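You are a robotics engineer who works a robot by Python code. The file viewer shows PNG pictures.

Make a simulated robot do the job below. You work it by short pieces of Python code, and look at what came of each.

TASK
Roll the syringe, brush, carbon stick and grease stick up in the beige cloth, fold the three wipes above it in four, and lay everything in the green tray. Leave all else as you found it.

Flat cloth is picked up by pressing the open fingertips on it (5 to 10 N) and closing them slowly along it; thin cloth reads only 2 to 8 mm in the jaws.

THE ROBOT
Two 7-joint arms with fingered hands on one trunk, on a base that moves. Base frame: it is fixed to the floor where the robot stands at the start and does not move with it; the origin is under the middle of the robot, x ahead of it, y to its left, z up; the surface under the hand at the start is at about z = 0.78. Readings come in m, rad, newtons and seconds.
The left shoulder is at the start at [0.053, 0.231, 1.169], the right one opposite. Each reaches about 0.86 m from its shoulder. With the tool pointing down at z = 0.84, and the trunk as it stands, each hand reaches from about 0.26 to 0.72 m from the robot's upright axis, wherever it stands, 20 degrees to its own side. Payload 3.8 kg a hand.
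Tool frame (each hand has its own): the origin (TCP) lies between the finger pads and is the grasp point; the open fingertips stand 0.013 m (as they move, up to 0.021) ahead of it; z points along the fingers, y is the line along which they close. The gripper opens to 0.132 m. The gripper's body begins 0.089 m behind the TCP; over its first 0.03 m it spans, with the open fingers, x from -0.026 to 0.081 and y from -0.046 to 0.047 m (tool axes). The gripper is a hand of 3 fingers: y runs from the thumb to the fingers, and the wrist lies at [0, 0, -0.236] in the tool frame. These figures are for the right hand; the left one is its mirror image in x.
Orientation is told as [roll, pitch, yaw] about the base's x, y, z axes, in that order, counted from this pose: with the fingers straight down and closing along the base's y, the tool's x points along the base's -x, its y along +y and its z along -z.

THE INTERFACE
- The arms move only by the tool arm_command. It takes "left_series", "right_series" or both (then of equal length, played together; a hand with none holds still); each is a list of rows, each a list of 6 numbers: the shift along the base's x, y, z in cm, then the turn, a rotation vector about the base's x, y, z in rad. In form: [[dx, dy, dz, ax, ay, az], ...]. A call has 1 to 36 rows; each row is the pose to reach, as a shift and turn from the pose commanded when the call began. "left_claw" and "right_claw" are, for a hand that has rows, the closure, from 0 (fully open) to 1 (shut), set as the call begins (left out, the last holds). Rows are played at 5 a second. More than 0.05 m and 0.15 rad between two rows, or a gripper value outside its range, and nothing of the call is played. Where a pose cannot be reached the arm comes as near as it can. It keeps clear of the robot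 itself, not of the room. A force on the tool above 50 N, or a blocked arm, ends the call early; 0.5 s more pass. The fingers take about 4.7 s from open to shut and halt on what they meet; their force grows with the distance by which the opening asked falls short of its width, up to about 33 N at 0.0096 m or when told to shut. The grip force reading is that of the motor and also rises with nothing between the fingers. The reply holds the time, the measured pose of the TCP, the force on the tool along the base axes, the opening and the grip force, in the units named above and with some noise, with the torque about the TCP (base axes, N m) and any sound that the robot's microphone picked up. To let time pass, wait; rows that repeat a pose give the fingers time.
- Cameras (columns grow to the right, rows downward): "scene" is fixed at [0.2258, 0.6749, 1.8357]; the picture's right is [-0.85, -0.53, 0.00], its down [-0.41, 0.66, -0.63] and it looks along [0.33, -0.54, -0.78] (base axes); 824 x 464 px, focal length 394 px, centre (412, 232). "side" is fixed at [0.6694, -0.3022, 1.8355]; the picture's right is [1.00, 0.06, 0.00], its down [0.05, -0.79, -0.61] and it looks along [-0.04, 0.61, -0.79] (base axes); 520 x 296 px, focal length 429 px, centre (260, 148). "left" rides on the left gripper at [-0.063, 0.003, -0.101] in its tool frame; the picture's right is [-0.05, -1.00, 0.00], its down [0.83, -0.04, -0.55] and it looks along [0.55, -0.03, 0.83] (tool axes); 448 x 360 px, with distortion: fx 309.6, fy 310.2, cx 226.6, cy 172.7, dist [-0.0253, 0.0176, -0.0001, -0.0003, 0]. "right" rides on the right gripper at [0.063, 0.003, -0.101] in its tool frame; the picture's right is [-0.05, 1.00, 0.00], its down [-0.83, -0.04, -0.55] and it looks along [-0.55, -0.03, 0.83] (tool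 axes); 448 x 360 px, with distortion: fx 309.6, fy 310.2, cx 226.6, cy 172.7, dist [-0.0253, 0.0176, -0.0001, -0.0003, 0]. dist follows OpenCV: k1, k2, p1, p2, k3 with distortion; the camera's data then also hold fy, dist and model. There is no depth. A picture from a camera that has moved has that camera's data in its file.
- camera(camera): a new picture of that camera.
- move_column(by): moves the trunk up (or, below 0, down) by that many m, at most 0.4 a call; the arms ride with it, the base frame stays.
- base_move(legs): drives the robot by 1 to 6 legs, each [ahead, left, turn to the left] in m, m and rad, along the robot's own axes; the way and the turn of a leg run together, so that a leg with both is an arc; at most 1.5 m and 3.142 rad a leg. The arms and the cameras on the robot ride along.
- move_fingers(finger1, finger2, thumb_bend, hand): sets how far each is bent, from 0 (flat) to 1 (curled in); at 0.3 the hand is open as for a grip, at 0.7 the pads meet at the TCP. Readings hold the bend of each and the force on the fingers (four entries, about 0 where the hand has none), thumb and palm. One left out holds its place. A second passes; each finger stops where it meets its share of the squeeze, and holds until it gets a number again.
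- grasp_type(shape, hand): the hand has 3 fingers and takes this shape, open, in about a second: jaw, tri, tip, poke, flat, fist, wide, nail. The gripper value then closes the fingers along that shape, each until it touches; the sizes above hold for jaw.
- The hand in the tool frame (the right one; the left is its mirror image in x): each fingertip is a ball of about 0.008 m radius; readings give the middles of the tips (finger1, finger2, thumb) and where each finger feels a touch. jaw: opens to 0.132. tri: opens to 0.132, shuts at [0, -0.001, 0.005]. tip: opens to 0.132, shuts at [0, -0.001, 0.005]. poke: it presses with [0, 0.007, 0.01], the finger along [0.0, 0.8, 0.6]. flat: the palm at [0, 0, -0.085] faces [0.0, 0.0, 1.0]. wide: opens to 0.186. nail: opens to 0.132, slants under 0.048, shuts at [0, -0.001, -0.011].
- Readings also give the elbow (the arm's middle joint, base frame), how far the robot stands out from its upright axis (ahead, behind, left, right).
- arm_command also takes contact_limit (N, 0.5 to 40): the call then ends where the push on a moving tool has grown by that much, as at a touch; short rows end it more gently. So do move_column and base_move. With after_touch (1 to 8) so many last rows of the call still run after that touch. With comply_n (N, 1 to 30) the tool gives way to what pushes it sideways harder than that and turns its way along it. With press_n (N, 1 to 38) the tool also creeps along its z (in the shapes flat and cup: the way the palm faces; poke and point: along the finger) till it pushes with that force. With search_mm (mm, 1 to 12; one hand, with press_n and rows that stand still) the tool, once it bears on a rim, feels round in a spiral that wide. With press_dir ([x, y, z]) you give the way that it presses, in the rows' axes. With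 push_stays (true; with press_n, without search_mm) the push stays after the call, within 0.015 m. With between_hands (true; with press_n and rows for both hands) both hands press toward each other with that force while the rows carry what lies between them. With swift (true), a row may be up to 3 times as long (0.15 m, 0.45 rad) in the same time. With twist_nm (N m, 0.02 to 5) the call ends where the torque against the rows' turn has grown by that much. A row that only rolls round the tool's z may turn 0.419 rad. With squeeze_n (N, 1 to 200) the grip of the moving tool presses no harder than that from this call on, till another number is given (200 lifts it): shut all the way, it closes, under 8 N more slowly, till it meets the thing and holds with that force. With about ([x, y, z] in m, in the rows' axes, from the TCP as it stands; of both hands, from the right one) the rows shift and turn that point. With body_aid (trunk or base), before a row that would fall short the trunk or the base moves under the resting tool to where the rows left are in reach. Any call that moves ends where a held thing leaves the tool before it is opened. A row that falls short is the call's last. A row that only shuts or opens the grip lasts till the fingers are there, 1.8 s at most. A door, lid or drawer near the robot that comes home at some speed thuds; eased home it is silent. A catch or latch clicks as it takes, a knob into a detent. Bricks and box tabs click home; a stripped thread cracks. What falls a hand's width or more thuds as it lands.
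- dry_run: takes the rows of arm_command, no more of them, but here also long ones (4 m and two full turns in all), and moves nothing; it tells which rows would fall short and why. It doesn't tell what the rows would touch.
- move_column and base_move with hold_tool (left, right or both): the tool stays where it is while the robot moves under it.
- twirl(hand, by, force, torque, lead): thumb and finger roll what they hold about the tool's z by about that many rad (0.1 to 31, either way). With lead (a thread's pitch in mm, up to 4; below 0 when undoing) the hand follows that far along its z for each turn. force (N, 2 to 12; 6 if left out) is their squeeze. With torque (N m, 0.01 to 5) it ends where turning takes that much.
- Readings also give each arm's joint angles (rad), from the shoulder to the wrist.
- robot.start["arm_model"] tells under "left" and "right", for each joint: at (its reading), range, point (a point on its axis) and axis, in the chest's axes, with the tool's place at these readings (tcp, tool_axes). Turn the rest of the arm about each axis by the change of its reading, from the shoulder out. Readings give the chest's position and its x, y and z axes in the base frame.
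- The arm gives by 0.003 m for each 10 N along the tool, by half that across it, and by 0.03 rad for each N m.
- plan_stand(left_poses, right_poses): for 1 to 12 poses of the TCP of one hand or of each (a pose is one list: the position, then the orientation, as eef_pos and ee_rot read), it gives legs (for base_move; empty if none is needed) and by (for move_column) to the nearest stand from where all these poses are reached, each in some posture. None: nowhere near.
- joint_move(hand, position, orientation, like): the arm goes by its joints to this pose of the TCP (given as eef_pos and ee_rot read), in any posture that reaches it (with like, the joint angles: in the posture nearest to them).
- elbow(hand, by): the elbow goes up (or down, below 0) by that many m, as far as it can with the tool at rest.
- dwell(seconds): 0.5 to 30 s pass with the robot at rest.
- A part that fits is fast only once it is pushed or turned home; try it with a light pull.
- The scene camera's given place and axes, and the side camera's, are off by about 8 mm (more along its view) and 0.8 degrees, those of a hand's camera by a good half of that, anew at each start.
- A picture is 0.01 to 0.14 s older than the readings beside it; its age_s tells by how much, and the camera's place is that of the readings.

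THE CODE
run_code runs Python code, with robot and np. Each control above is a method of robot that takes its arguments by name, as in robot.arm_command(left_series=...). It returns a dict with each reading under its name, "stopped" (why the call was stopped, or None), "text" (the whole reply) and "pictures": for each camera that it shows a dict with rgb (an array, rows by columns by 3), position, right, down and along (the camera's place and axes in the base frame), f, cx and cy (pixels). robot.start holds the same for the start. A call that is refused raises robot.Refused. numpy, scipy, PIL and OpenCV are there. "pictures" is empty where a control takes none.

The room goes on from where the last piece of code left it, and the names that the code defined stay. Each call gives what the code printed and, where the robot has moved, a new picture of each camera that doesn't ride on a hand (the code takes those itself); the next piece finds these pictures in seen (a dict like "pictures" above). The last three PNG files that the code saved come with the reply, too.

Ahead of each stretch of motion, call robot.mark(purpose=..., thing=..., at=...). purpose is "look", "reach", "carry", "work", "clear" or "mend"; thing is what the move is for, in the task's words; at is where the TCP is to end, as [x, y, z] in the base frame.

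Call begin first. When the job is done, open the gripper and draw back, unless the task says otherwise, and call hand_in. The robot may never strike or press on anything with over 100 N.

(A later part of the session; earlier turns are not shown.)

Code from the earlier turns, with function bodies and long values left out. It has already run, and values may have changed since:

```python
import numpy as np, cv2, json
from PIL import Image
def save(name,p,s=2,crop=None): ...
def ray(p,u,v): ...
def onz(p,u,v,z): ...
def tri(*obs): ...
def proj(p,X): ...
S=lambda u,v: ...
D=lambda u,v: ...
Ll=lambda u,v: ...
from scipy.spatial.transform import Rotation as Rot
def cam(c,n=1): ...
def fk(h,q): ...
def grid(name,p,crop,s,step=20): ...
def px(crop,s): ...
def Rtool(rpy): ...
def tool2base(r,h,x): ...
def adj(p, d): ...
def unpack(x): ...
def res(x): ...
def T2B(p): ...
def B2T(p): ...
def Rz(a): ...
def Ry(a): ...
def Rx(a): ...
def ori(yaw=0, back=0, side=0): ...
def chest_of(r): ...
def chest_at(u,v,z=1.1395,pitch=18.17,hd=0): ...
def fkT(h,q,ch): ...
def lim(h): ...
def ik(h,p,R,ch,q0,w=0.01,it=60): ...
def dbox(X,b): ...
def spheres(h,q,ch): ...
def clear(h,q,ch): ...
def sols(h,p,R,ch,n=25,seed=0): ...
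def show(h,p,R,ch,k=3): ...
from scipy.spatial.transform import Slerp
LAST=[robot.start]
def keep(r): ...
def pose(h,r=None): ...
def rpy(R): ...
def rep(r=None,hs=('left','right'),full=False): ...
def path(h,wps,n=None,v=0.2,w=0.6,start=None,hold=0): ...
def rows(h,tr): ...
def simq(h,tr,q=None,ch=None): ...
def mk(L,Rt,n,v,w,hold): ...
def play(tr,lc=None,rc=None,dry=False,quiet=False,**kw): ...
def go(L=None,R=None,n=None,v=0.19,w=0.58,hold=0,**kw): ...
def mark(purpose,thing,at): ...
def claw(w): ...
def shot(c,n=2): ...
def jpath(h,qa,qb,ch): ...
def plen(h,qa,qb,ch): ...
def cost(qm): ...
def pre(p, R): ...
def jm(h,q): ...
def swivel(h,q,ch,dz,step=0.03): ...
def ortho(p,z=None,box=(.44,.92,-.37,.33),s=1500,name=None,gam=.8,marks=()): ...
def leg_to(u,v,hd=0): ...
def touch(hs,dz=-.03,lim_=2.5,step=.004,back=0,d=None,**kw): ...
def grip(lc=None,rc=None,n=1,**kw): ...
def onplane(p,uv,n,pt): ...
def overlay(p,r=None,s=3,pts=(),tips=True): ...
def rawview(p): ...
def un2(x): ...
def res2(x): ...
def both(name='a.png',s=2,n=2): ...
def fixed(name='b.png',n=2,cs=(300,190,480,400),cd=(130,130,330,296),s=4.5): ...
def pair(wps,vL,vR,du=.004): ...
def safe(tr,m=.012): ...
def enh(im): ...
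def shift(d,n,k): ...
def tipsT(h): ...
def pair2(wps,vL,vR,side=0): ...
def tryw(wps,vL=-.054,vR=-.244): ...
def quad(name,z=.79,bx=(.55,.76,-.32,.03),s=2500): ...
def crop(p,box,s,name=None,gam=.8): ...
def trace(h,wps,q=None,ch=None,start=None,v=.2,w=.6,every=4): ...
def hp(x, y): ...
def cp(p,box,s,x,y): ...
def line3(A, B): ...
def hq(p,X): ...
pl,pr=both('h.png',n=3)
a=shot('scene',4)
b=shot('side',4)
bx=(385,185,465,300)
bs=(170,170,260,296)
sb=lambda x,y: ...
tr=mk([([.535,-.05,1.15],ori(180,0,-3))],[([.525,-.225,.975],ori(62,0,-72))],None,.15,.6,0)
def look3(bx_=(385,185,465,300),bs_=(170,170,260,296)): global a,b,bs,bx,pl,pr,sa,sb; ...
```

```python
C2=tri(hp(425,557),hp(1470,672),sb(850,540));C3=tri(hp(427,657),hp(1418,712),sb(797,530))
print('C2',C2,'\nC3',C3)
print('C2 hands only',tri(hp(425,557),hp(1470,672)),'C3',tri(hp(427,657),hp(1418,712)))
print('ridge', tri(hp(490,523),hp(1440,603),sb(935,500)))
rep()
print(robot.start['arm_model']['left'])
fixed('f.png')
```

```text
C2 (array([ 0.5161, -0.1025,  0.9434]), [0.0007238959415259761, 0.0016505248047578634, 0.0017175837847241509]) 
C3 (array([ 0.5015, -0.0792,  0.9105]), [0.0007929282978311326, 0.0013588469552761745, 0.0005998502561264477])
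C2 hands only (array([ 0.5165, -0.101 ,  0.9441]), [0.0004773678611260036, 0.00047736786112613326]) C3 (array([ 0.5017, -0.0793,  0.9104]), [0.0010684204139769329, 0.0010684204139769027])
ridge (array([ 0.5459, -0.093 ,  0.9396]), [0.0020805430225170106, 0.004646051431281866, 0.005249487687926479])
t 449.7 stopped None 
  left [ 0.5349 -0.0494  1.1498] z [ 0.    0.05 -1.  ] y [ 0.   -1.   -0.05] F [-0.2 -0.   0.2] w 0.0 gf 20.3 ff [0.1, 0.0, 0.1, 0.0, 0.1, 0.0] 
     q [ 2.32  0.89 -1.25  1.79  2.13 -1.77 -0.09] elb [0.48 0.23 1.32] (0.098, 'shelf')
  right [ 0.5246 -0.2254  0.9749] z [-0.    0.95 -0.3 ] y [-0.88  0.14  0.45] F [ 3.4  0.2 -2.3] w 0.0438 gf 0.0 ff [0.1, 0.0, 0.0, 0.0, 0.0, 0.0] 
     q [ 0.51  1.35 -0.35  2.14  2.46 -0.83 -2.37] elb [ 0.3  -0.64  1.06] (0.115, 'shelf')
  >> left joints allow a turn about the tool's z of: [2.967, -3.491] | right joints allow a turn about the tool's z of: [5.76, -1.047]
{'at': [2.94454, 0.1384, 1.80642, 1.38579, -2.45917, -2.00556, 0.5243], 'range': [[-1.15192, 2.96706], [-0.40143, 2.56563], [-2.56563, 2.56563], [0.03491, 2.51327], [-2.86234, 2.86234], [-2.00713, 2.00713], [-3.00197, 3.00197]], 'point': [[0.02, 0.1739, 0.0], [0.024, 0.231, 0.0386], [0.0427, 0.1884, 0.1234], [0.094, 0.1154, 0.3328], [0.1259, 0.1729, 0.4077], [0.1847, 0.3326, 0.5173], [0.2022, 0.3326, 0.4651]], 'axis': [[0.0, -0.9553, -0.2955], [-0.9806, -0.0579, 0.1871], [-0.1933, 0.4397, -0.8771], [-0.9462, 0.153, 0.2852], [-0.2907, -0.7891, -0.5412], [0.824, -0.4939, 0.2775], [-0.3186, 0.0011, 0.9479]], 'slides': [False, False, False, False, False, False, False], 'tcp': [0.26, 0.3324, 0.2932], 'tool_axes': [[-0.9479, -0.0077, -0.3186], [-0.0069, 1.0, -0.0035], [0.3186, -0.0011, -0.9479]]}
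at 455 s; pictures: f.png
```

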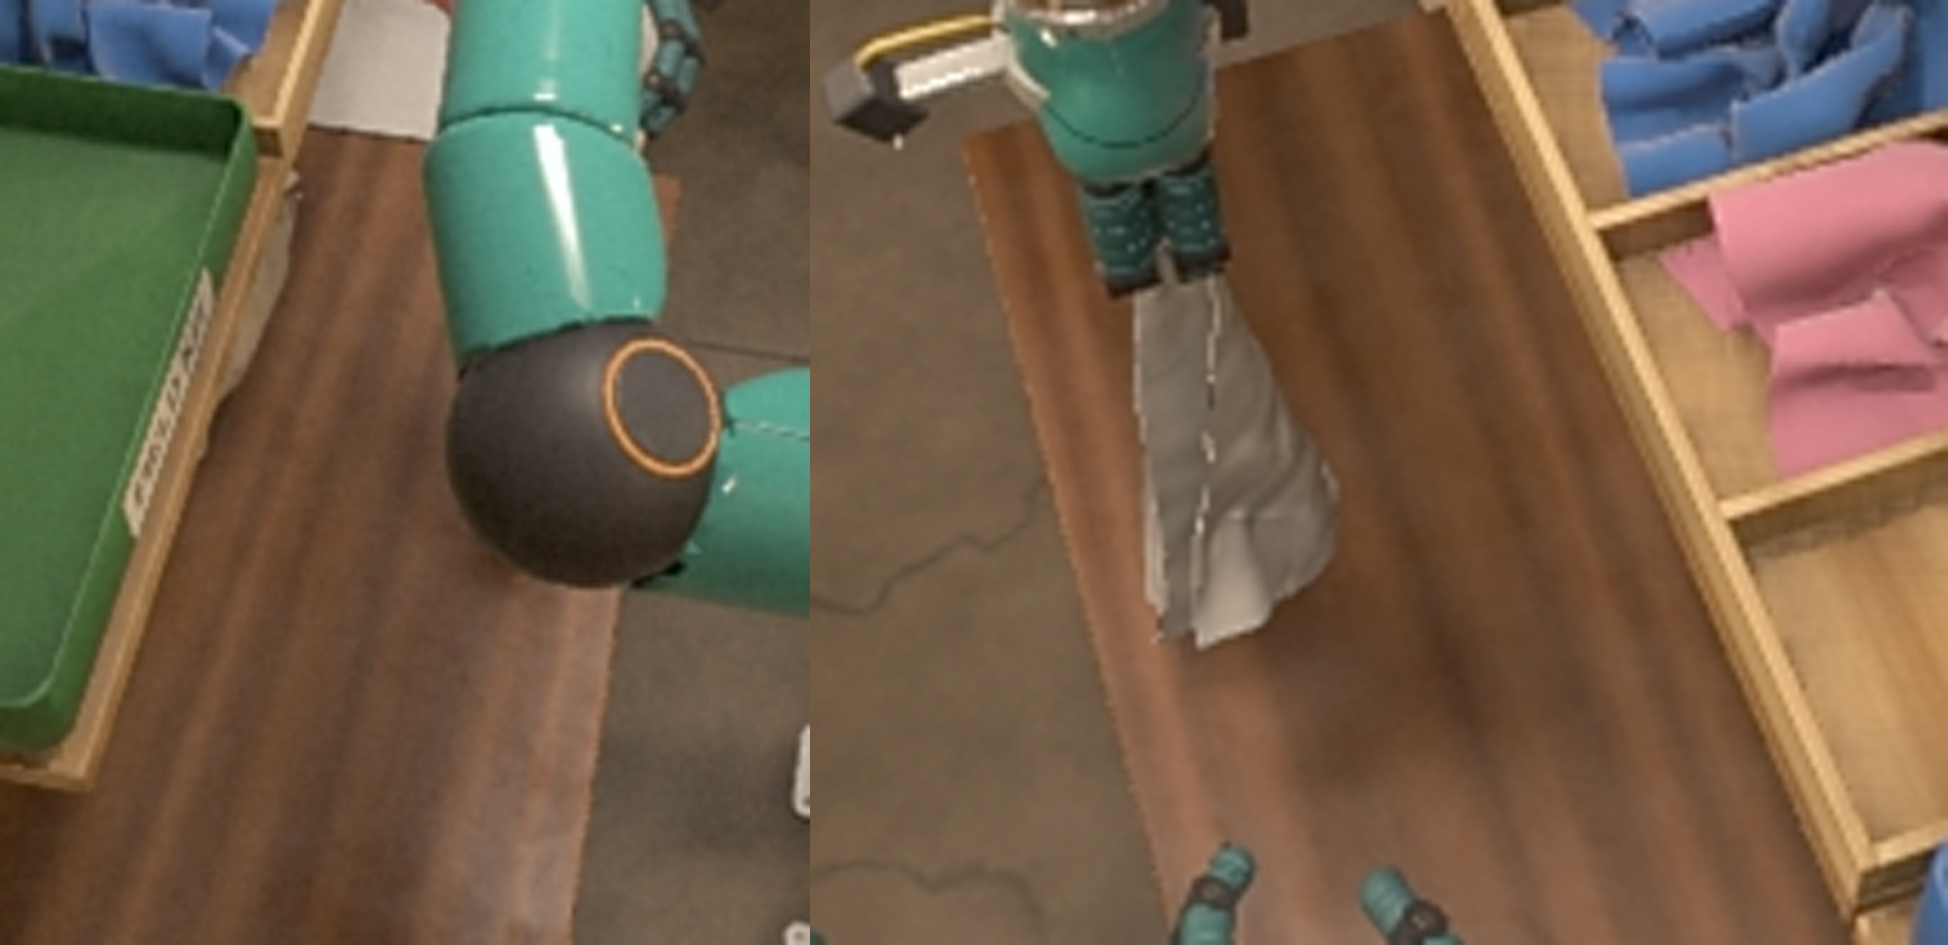

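```python
P0=pose('left')[0]
for dy in (50,):
    C2n=P0+Rz(dy)@(C2[0]-P0);print(C2n,P0+Rz(dy)@(C3[0]-P0))
    az=dy-73
    for yaw in (62,70,78,85,90):
        R=Rz(az)@ori(yaw,0,-75)
        G=C2n+.015*R[:,2]*[1,1,0]+[0,0,.02]
        q,t=trace('right',[(G-.07*R[:,2],R),(G,R)],every=0);print(yaw,np.round(q,2),np.round(R[:,1],2),np.round(fkT('right',q,chest_of(LAST[0]))[2][3],2))
print(lim('right'))
trace('left',[(P0,ori(230,0,0))])
```

```text
[ 0.5635 -0.098   0.9434] [ 0.5362 -0.0942  0.9105]
right 8 worst (0.121, 'shelf')
62 [ 1.62  1.23 -1.72  2.37  2.46  0.41 -2.19] [-0.77  0.46  0.45] [ 0.45 -0.56  1.16]
right 7 worst (0.122, 'shelf')
70 [ 1.64  1.23 -1.75  2.37  2.43  0.42 -2.3 ] [-0.83  0.45  0.33] [ 0.45 -0.56  1.16]
right 8 worst (0.121, 'shelf')
78 [ 1.63  1.23 -1.74  2.37  2.44  0.41 -2.45] [-0.88  0.43  0.2 ] [ 0.45 -0.56  1.16]
right 8 worst (0.119, 'table')
85 [ 1.65  1.23 -1.76  2.37  2.43  0.42 -2.56] [-0.91  0.41  0.08] [ 0.45 -0.56  1.16]
right 9 worst (0.119, 'shelf')
90 [ 0.74  0.94 -0.65  2.35  0.89 -0.54 -1.42] [-0.92  0.39  0.  ] [ 0.36 -0.56  0.96]
[[-1.1519  2.9671]
 [-0.4014  2.5656]
 [-2.5656  2.5656]
 [ 0.0349  2.5133]
 [-2.8623  2.8623]
 [-2.0071  2.0071]
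 [-3.002   3.002 ]]
   0 [ 0.535 -0.049  1.15 ] [ 2.32  0.89 -1.25  1.79  2.13 -1.77 -0.06] elb [0.48 0.23 1.33] (0.098, 'shelf') 0.0
   4 [ 0.535 -0.049  1.15 ] [ 2.36  0.92 -1.31  1.8   2.16 -1.71  0.31] elb [0.47 0.23 1.34] (0.097, 'shelf') 0.0001
   8 [ 0.535 -0.049  1.15 ] [ 2.41  0.95 -1.38  1.81  2.19 -1.65  0.68] elb [0.47 0.24 1.34] (0.097, 'shelf') 0.0001
   9 [ 0.535 -0.049  1.15 ] [ 2.41  0.95 -1.38  1.81  2.19 -1.65  0.72] elb [0.47 0.24 1.35] (0.097, 'shelf') 0.0
left 10 worst (0.097, 'shelf')
at 455 s; pictures: none, as the robot has not moved
```

```python
dy=60
P1=P0+[-.005,0,0]
C2n=P1+Rz(dy)@(C2[0]-P0)
Rg=Rz(-10)@ori(76,0,-75)
G=C2n+.015*Rg[:,2]*[1,1,0]+[0,0,.02]
pre=G-.085*Rg[:,2]
print(G,pre)
tr=mk([(P1,ori(180+dy,0,0))],[(pre,Rg)],12,.19,.58,0)
if safe(tr):
    mark('reach','white wipe',G);play(tr,rc=claw(.036))
```

```text
[ 0.569  -0.078   0.9634] [ 0.5548 -0.1588  0.9854]
  sim left 12 (array([ 2.44,  0.96, -1.41,  1.83,  2.21, -1.63,  0.89]), array([0.46, 0.24, 1.35]), (0.098, 'shelf'), np.float64(0.0001))
  sim right 12 (array([ 0.71,  1.27, -0.56,  2.25,  2.13, -0.48, -2.24]), array([ 0.34, -0.62,  1.04]), (0.116, 'shelf'), np.float64(0.0001))
t 457.9 stopped None 
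  left [ 0.5302 -0.0499  1.1498] z [-0. -0. -1.] y [ 0.87 -0.5  -0.  ] F [-0.3  0.   0.1] w 0.0 gf 20.3 ff [0.1, 0.0, 0.0, 0.0, 0.0, 0.0] 
     q [ 2.45  0.96 -1.43  1.83  2.22 -1.62  0.88] elb [0.46 0.24 1.35] (0.101, 'shelf')
  right [ 0.5543 -0.1585  0.9857] z [ 0.17  0.95 -0.26] y [-0.94  0.23  0.23] F [ 3.3  0.6 -3. ] w 0.0357 gf 0.0 ff [0.0, 0.1, 0.0, 0.1, 0.0, 0.0] 
     q [ 0.71  1.27 -0.56  2.26  2.11 -0.48 -2.22] elb [ 0.34 -0.62  1.04] (0.123, 'shelf')
  >> left joints allow a turn about the tool's z of: [4.014, -2.443] | right joints allow a turn about the tool's z of: [5.934, -1.047]
at 458 s; pictures: scene, side
```

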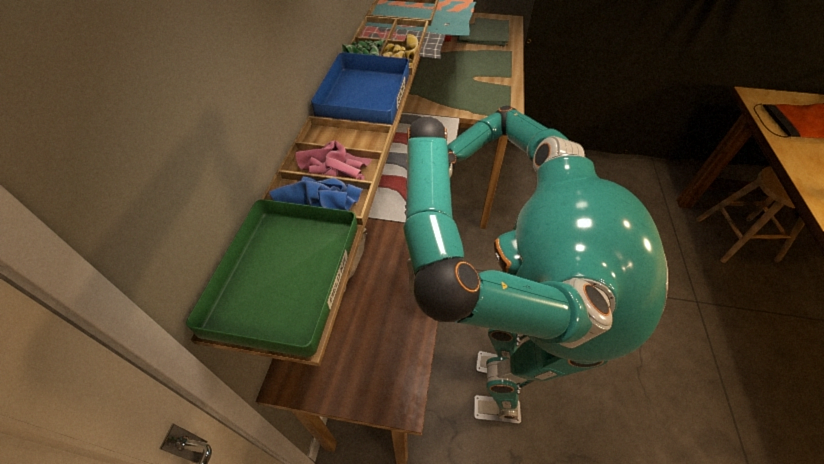

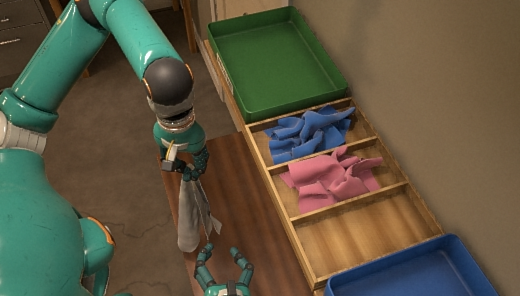

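```python
look3()
```

```text
at 470 s; pictures: h.png, a.png
```

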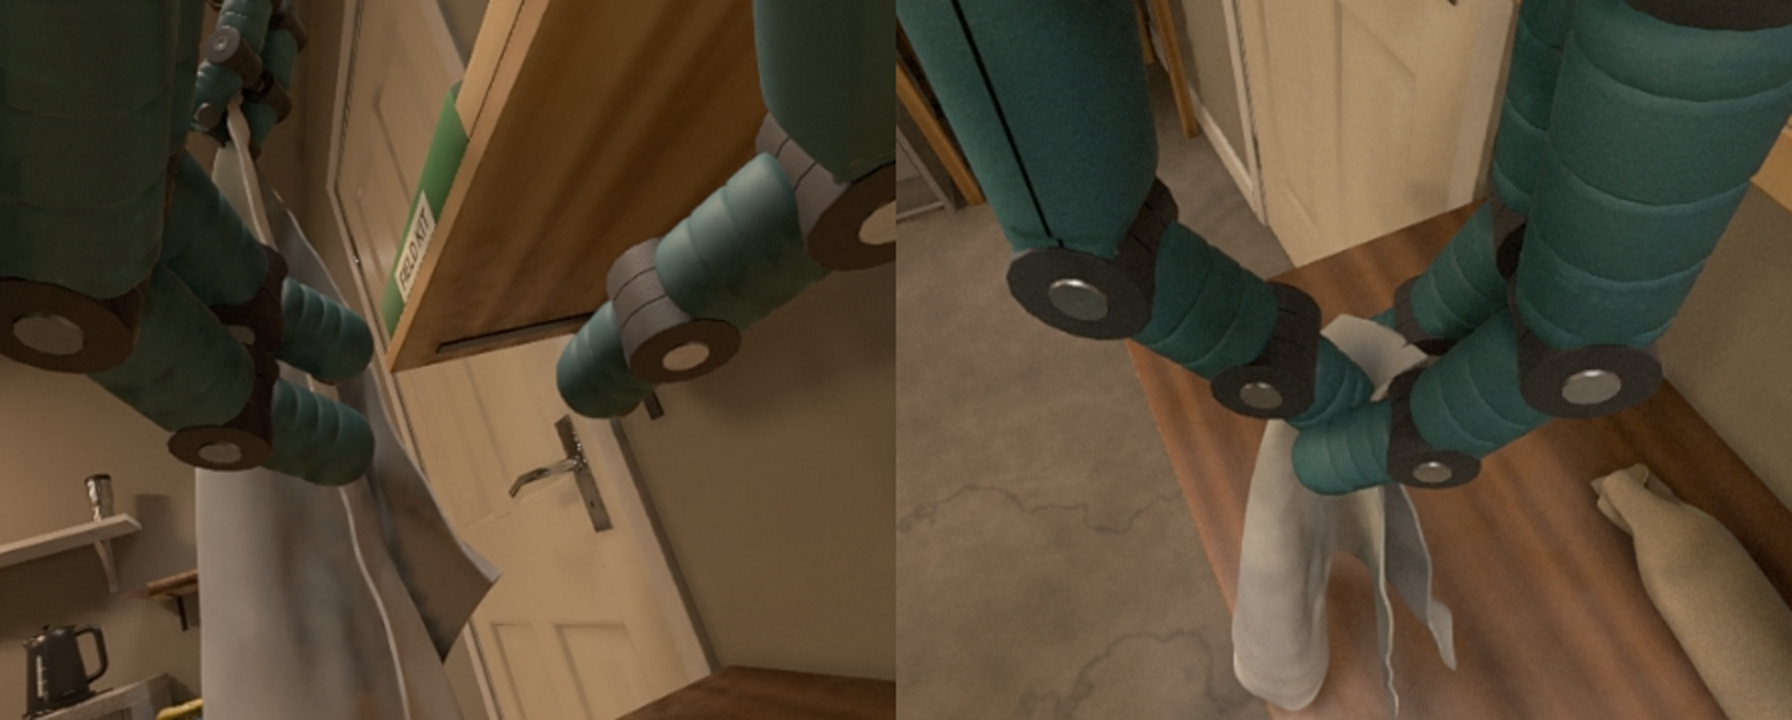

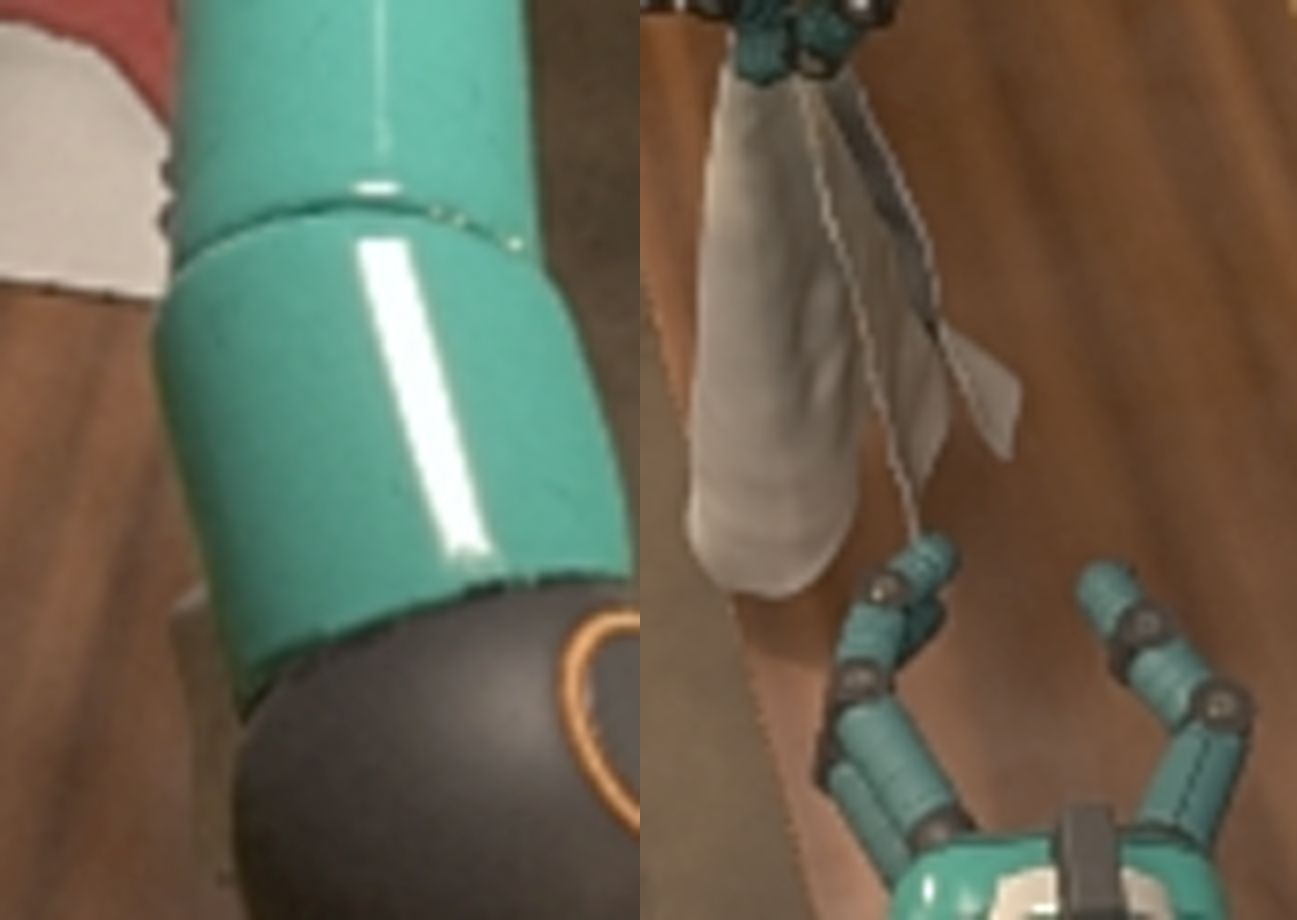

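```python
print('C2',tri(hp(443,660),hp(1455,668),sb(1008,460)),tri(hp(443,660),hp(1455,668)))
print('ridge',tri(hp(499,577),hp(1447,610),sb(1020,385)))
print('edge kink',tri(hp(382,530),hp(1402,545),sb(940,335)))
for px in [(340,490),(356,555),(383,610),(404,710)]:
    o,d=ray(*hp(*px))
    # intersect with the side view's edge line
    o1,d1=ray(*sb(850,290));o2,d2=ray(*sb(915,520));n=np.cross(d1,d2);s=((o1-o)@n)/(d@n);print('C3 edge',np.round(o+s*d,4))
print(tipsT('right'))
```

```text
C2 (array([ 0.564 , -0.0897,  0.9314]), [0.013456459793886549, 0.008229463715441076, 0.005597333694059198]) (array([ 0.5609, -0.0908,  0.9316]), [0.010759270887293284, 0.01075927088729331])
ridge (array([ 0.5795, -0.0705,  0.944 ]), [0.0003499093524165136, 0.0007614565719775396, 0.0009087504695112591])
edge kink (array([ 0.56  , -0.0474,  0.9692]), [0.00845935194080774, 0.012562362213914283, 0.010804157770622474])
C3 edge [ 0.5351 -0.0886  0.9811]
C3 edge [ 0.5358 -0.0826  0.9629]
C3 edge [ 0.5357 -0.1057  0.9472]
C3 edge [ 0.5368 -0.0903  0.9218]
[array([ 0.5275, -0.15  ,  0.9796]), array([ 0.5329, -0.1446,  1.0018]), array([ 0.5806, -0.1609,  0.9786])]
at 470 s; pictures: none, as the robot has not moved
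```

```python
print('C2',tri(hp(1455,668),sb(1008,460)))
X=tri(hp(1455,668),sb(1008,460))[0]
print(hq(pr,X),hq(pr,C2n),C2n)
im=crop(pr,(170,0,310,140),7)[::-1,::-1];Image.fromarray((255*(im/255.)**.6).astype(np.uint8)).save('c.png')
im=crop(pl,(140,0,280,140),7)[::-1,::-1];Image.fromarray((255*(im/255.)**.8).astype(np.uint8)).save('d.png')
```

```text
C2 (array([ 0.5693, -0.0933,  0.9406]), [0.0004971704502840017, 0.0004971704502837033])
[[498. 597.]] [[484. 590.]] [ 0.5665 -0.0923  0.9434]
at 470 s; pictures: c.png, d.png
```

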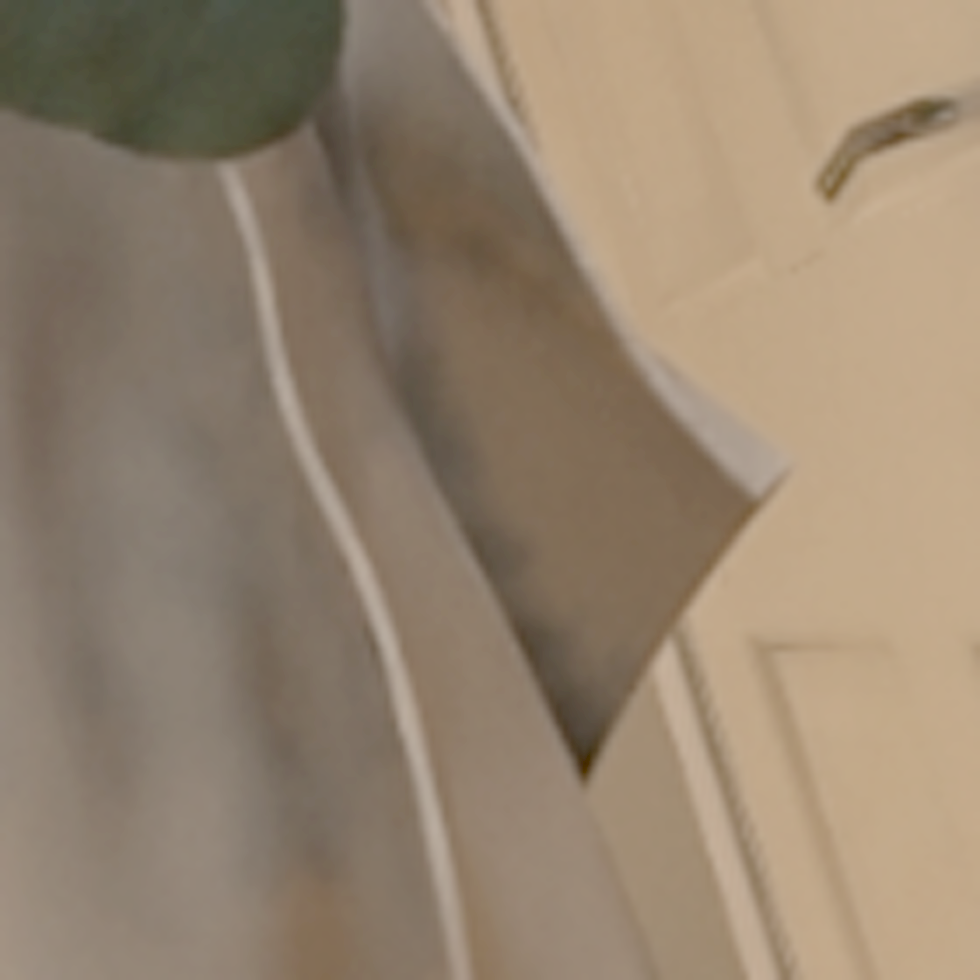

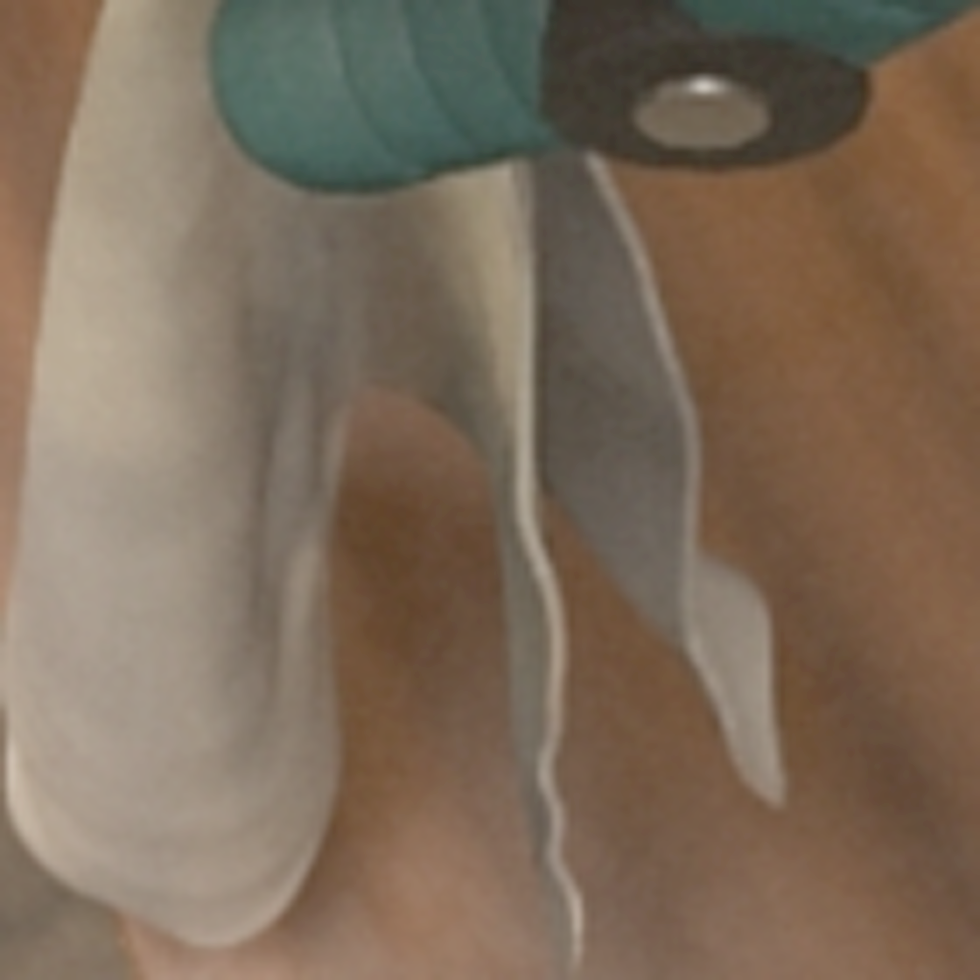

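```python
print(tri(hp(490,586),hp(1455,668),sb(1008,460)))
G=np.array([.572,-.073,.962])
tr=mk(None,[(G-.03*Rg[:,2]+[.002,0,0],Rg),(G,Rg)],7,.19,.58,0)
if safe(tr):
    mark('reach','white wipe',G);play(tr,rc=claw(.032))
look3()
```

```text
(array([ 0.5685, -0.0939,  0.9436]), [0.0007301166752387125, 0.0008602494258349443, 0.0009639110053304434])
  sim right 7 (array([ 1.04,  1.09, -0.95,  2.18,  1.68, -0.3 , -1.84]), array([ 0.41, -0.57,  1.03]), (0.12, 'table'), np.float64(0.0))
t 472.0 stopped None 
  right [ 0.5727 -0.073   0.9623] z [ 0.17  0.95 -0.26] y [-0.94  0.23  0.23] F [ 3.2  0.4 -3. ] w 0.0313 gf 0.0 ff [0.1, 0.1, 0.1, 0.0, 0.0, 0.0] 
     q [ 1.04  1.09 -0.94  2.18  1.67 -0.31 -1.82] elb [ 0.41 -0.57  1.03] (0.12, 'table')
  >> right joints allow a turn about the tool's z of: [5.934, -1.047]
at 478 s; pictures: scene, side, h.png, a.png
```

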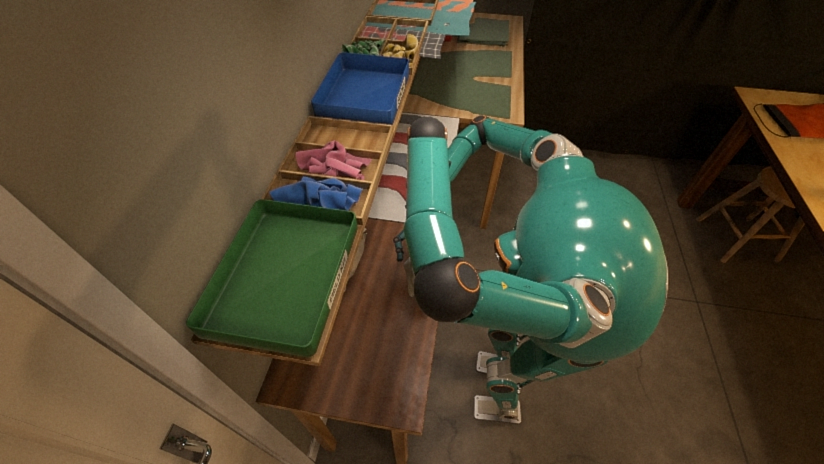

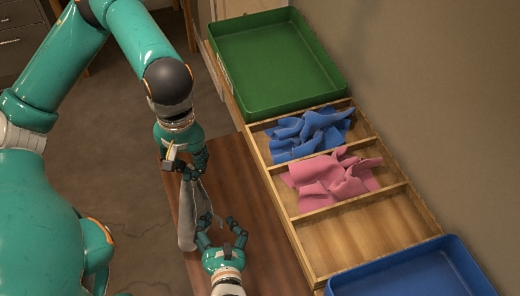

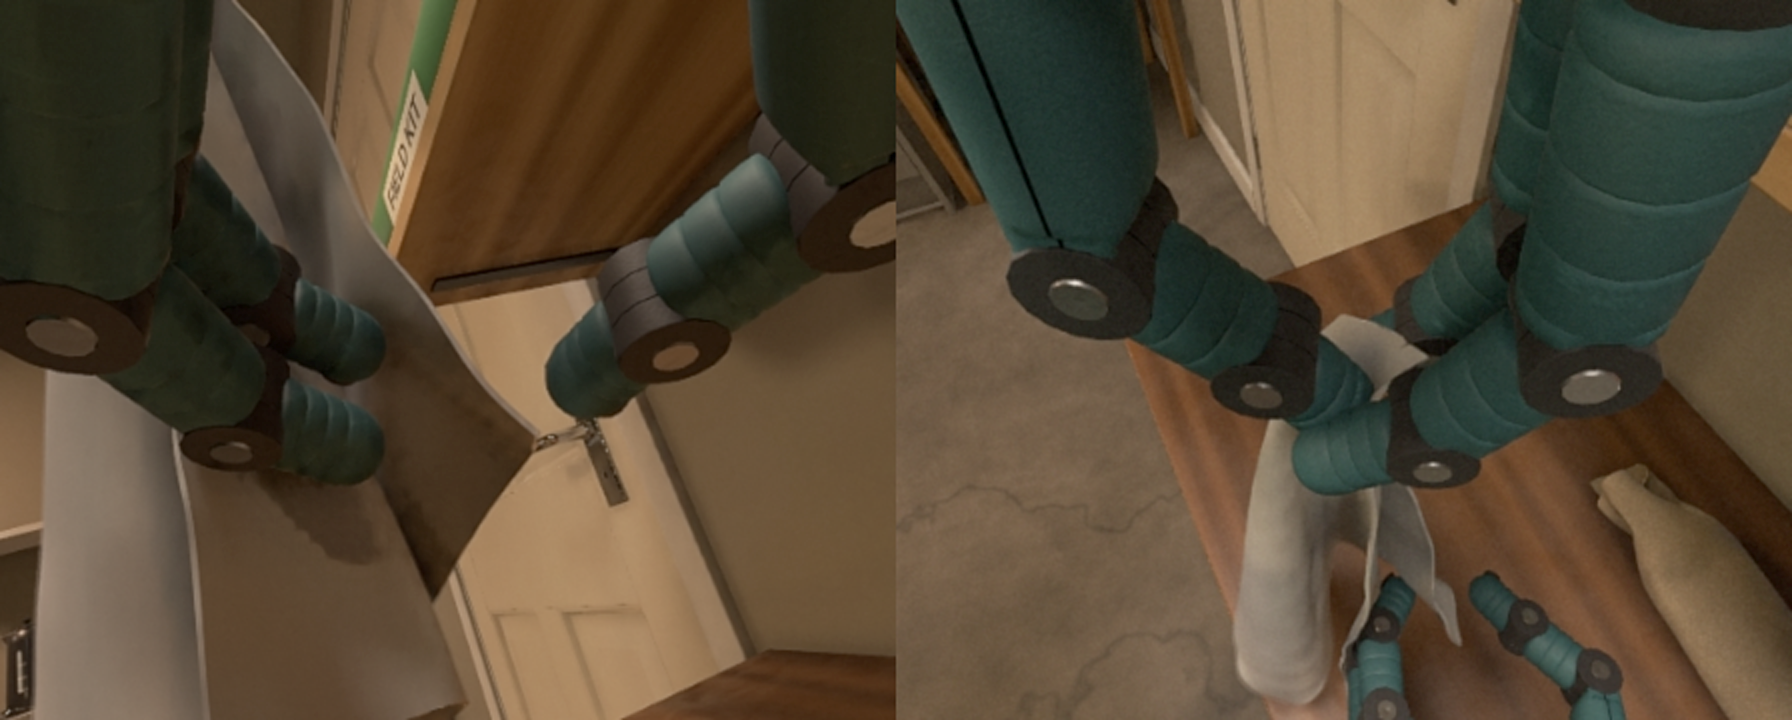

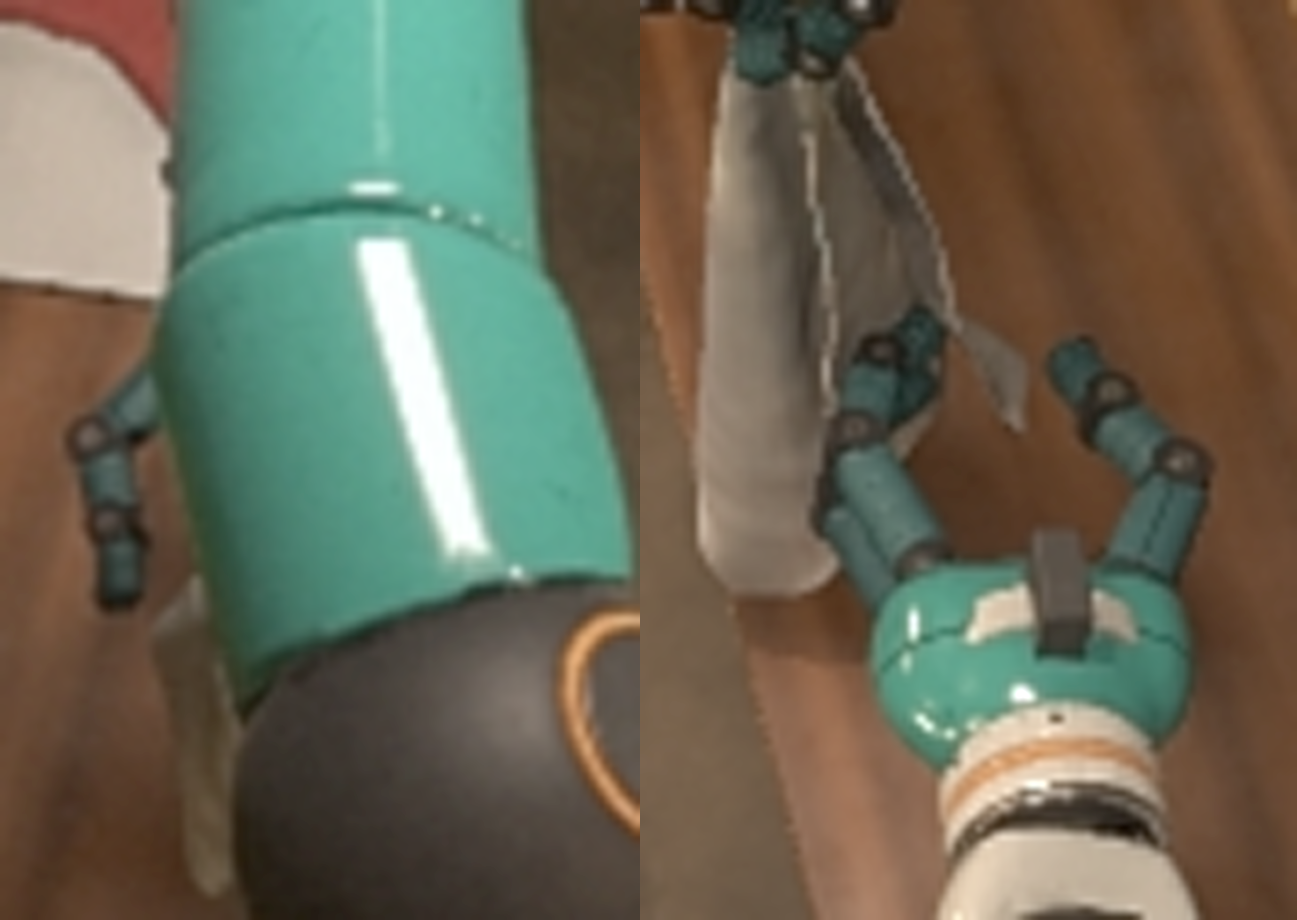

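```python
X=tri(hp(531,441),hp(1458,643),sb(1020,432));print(X)
p,R=pose('right');print('tool',R.T@(X[0]-p))
Y=tri(hp(428,300),hp(1424,587),sb(955,320));print(Y,R.T@(Y[0]-p))
```

```text
(array([ 0.5753, -0.0858,  0.9441]), [0.0005641941229980115, 0.0012722118151562466, 0.0013315835416663304])
tool [ 0.019  -0.0096 -0.007 ]
(array([ 0.5675, -0.0637,  0.9825]), [0.005428586803420536, 0.002298852033008671, 0.0036286894981978606]) [-0.0193  0.0118  0.0027]
at 478 s; pictures: none, as the robot has not moved
```

```python
G2=p+.013*R[:,2]+.002*R[:,0]-.003*R[:,1]
mark('reach','white wipe',G2)
tr=mk(None,[(G2,Rg)],2,.19,.58,6)
play(tr,rc=1,squeeze_n=20)
look3()
```

```text
t 479.9 stopped None 
  right [ 0.5767 -0.0615  0.9561] z [ 0.17  0.95 -0.26] y [-0.95  0.23  0.23] F [ 3.4  0.3 -2.5] w 0.0 gf 19.8 ff [0.0, 0.0, 0.0, 0.1, 0.0, 0.0] 
     q [ 1.05  1.05 -0.96  2.16  1.61 -0.3  -1.79] elb [ 0.42 -0.56  1.03] (0.114, 'table')
  >> right joints allow a turn about the tool's z of: [5.934, -1.222]
at 482 s; pictures: scene, side, h.png, a.png
```

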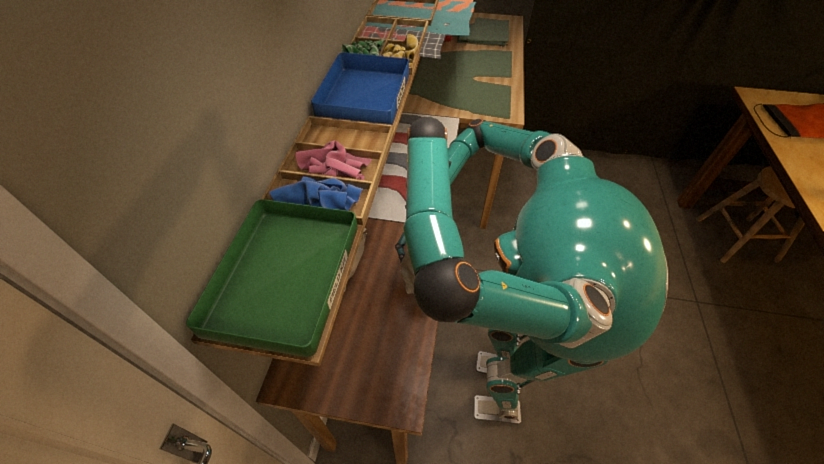

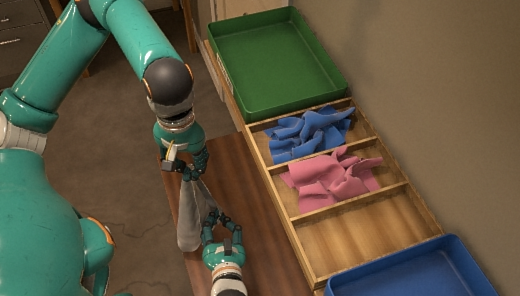

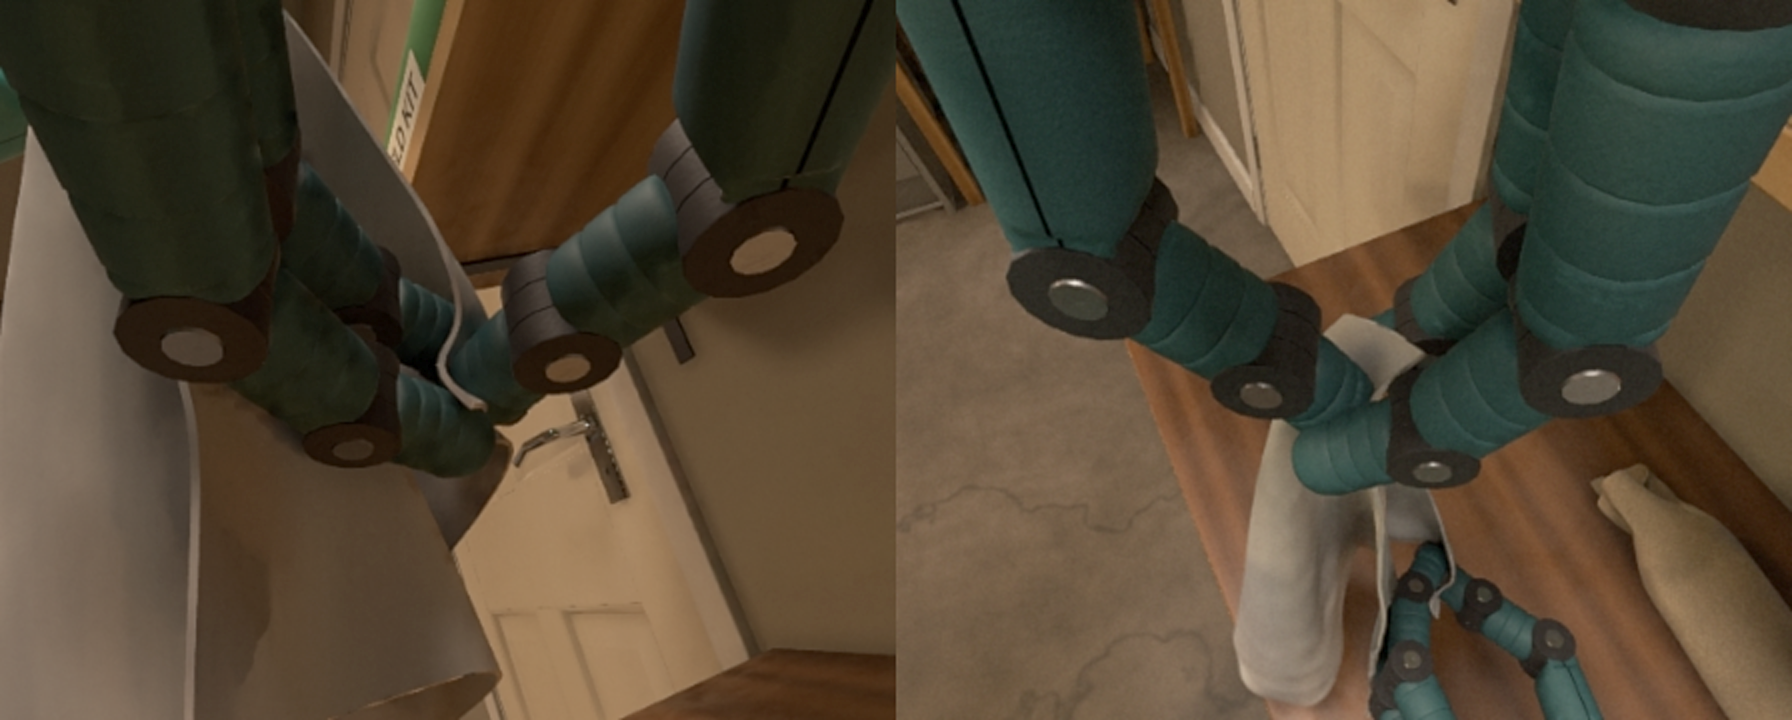

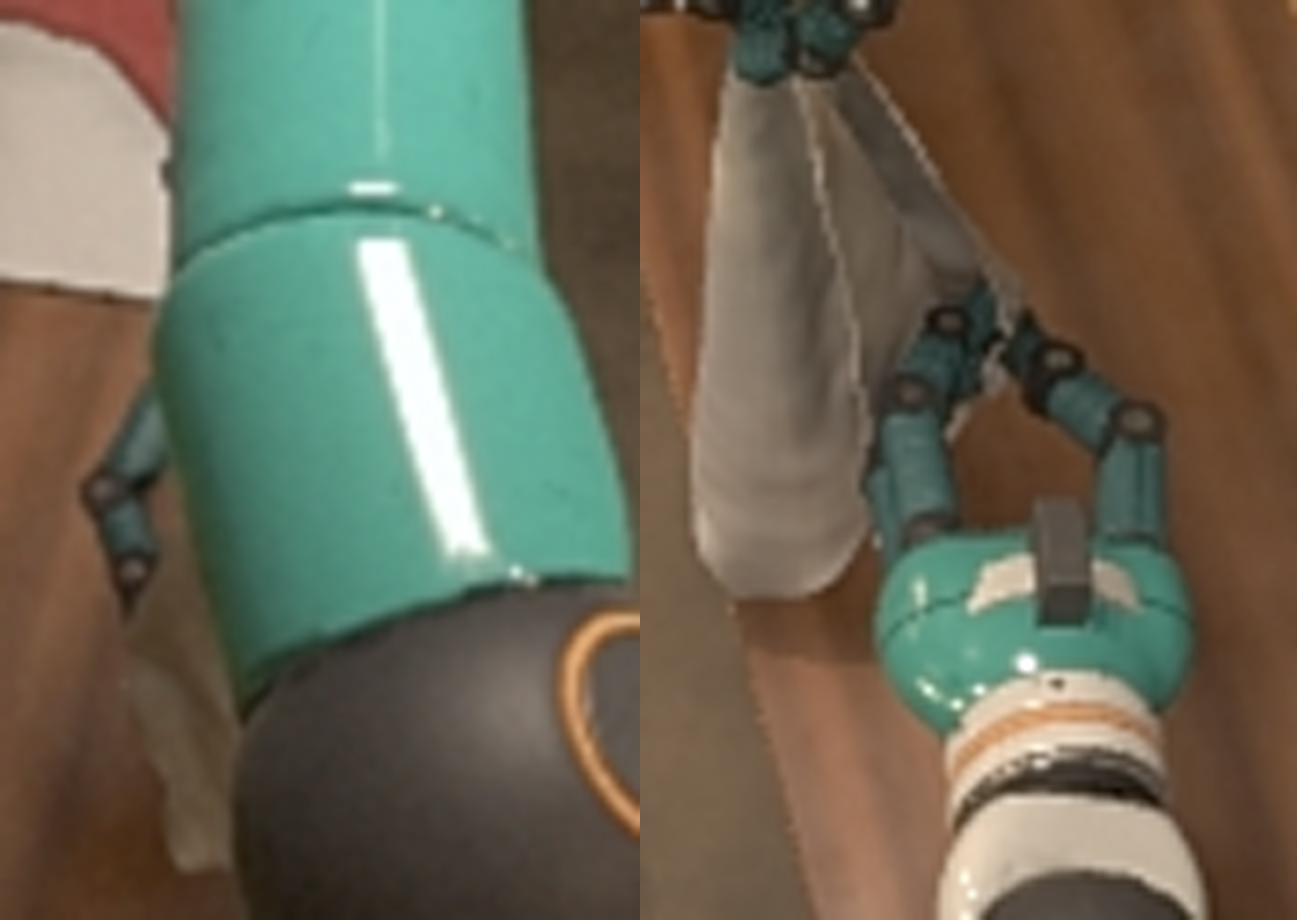

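```python
def spread(Lend,Rend,RL,RR_,yawL=None,n=24,d=None):
    pL,R0L=pose('left');pR,R0R=pose('right');Lend=np.array(Lend,float);Rend=np.array(Rend,float)
    d0=pR-pL;d1=Rend-Lend;a=.2;tt=np.arange(1,n+1)/n;vm=1/(1-a)
    f=np.clip(np.where(tt<a,vm*tt**2/(2*a),np.where(tt>1-a,1-vm*(1-tt)**2/(2*a),vm*(tt-a/2))),0,1)
    sl=Slerp([0,1],Rot.from_matrix([R0L,RL]))(f).as_matrix();sr=Slerp([0,1],Rot.from_matrix([R0R,RR_]))(f).as_matrix()
    tl=[];tr_=[]
    for i,s in enumerate(f):
        dd=(1-s)*d0+s*d1;L=(1-s)*np.linalg.norm(d0)+s*np.linalg.norm(d1)-.02*np.sin(np.pi*s)
        dd*=L/np.linalg.norm(dd);m=(1-s)*(pL+pR)/2+s*(Lend+Rend)/2
        tl.append((m-dd/2,sl[i]));tr_.append((m+dd/2,sr[i]))
    return dict(left=tl,right=tr_)
tr=spread([.522,.03,1.05],[.518,-.165,1.05],ori(90,5,5),ori(90,5,-5),n=26)
print(safe(tr))
for i in range(0,26,3): print(np.round(tr['left'][i][0],3),np.round(tr['right'][i][0],3),np.round(tr['left'][i][1][:,1],2),np.round(tr['right'][i][1][:,2],2))
play(tr,dry=True)
rw=np.array(rows('left',tr['left']));print(max((Rot.from_rotvec(rw[i+1,3:])*Rot.from_rotvec(rw[i,3:]).inv()).magnitude() for i in range(len(rw)-1)))
```

```text
sim left 26 (array([ 1.93,  1.22, -1.07,  2.25,  1.9 , -1.58, -1.63]), array([0.46, 0.34, 1.24]), (0.099, 'shelf'), np.float64(0.0002))
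  sim right 26 (array([ 1.98,  1.02, -1.09,  2.19,  1.86, -1.59, -1.49]), array([ 0.5 , -0.48,  1.24]), (0.078, 'shelf'), np.float64(0.0001))
True
[ 0.53  -0.049  1.149] [ 0.577 -0.062  0.956] [ 0.86 -0.51 -0.  ] [ 0.17  0.95 -0.26]
[ 0.529 -0.043  1.146] [ 0.573 -0.07   0.959] [ 0.76 -0.66  0.  ] [ 0.15  0.93 -0.34]
[ 0.526 -0.03   1.138] [ 0.567 -0.087  0.966] [ 0.48 -0.88  0.01] [ 0.12  0.86 -0.49]
[ 0.525 -0.013  1.127] [ 0.559 -0.106  0.977] [ 0.12 -0.99  0.  ] [ 0.1   0.76 -0.64]
[0.524 0.002 1.111] [ 0.55  -0.126  0.992] [-0.25 -0.97 -0.01] [ 0.08  0.64 -0.76]
[0.524 0.015 1.093] [ 0.54  -0.142  1.009] [-0.59 -0.81 -0.03] [ 0.08  0.5  -0.86]
[0.523 0.024 1.074] [ 0.531 -0.154  1.027] [-0.85 -0.53 -0.05] [ 0.07  0.34 -0.94]
[0.523 0.028 1.058] [ 0.522 -0.162  1.043] [-0.98 -0.2  -0.08] [ 0.08  0.18 -0.98]
[0.522 0.03  1.05 ] [ 0.518 -0.165  1.05 ] [-1.   -0.02 -0.09] [ 0.09  0.09 -0.99]
left 26 rows; sim (array([ 1.93,  1.22, -1.07,  2.25,  1.9 , -1.58, -1.63]), array([0.46, 0.34, 1.24]), (0.099, 'shelf'), np.float64(0.0002))
right 26 rows; sim (array([ 1.98,  1.02, -1.09,  2.19,  1.86, -1.59, -1.49]), array([ 0.5 , -0.48,  1.24]), (0.078, 'shelf'), np.float64(0.0001))
every row is in reach
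left fingertips at the last pose, as now bent (base frame): [[0.464, 0.242, 1.047], [0.472, 0.219, 1.044], [0.469, 0.231, 1.049]]
right fingertips at the last pose, as now bent (base frame): [[0.544, 0.039, 1.044], [0.535, 0.061, 1.045], [0.547, 0.053, 1.045]]
0.1258354685795178
at 482 s; pictures: scene, side
```

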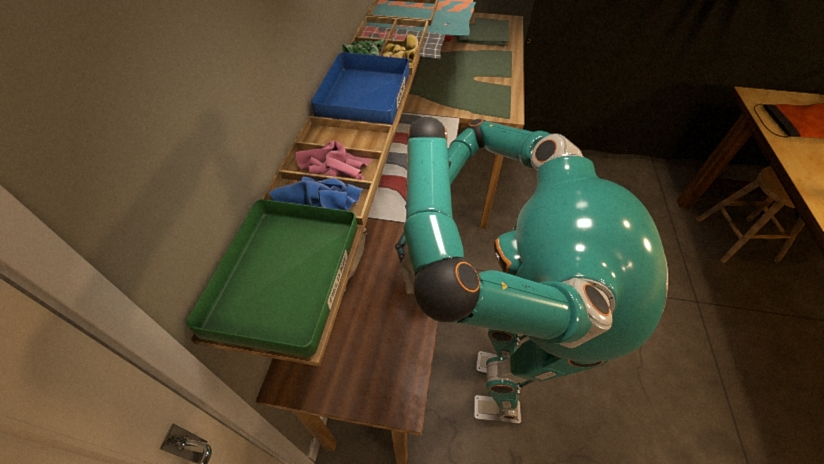

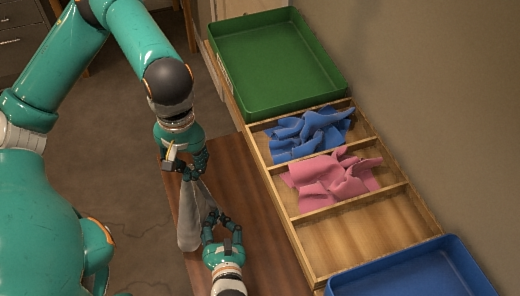

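```python
tr=spread([.522,.03,1.065],[.518,-.165,1.065],ori(90,8,5),ori(90,8,-5),n=26)
if safe(tr):
    mark('work','white wipe',[.52,-.07,1.065]);play(tr)
```

```text
sim left 26 (array([ 1.96,  1.23, -1.05,  2.27,  1.9 , -1.6 , -1.61]), array([0.45, 0.34, 1.25]), (0.101, 'shelf'), np.float64(0.0001))
  sim right 26 (array([ 2.02,  1.03, -1.07,  2.21,  1.86, -1.61, -1.46]), array([ 0.49, -0.48,  1.25]), (0.081, 'shelf'), np.float64(0.0001))
t 487.4 stopped None 
  left [0.5222 0.0301 1.0658] z [ 0.14 -0.09 -0.99] y [-0.99 -0.01 -0.14] F [-0.5 -0.1  0.2] w 0.0 gf 19.7 ff [0.1, 0.0, 0.1, 0.1, 0.1, 0.1] 
     q [ 1.96  1.23 -1.05  2.26  1.9  -1.6  -1.61] elb [0.45 0.34 1.25] (0.104, 'shelf')
  right [ 0.5182 -0.1654  1.0649] z [ 0.14  0.09 -0.99] y [-0.99  0.02 -0.14] F [ 0.5 -0.1 -0.7] w 0.0 gf 20.1 ff [0.1, 0.0, 0.1, 0.0, 0.0, 0.1] 
     q [ 2.01  1.03 -1.07  2.21  1.86 -1.61 -1.45] elb [ 0.49 -0.48  1.25] (0.109, 'shelf')
  >> left joints allow a turn about the tool's z of: [1.396, -4.712] | right joints allow a turn about the tool's z of: [4.538, -1.571]
at 488 s; pictures: scene, side
```

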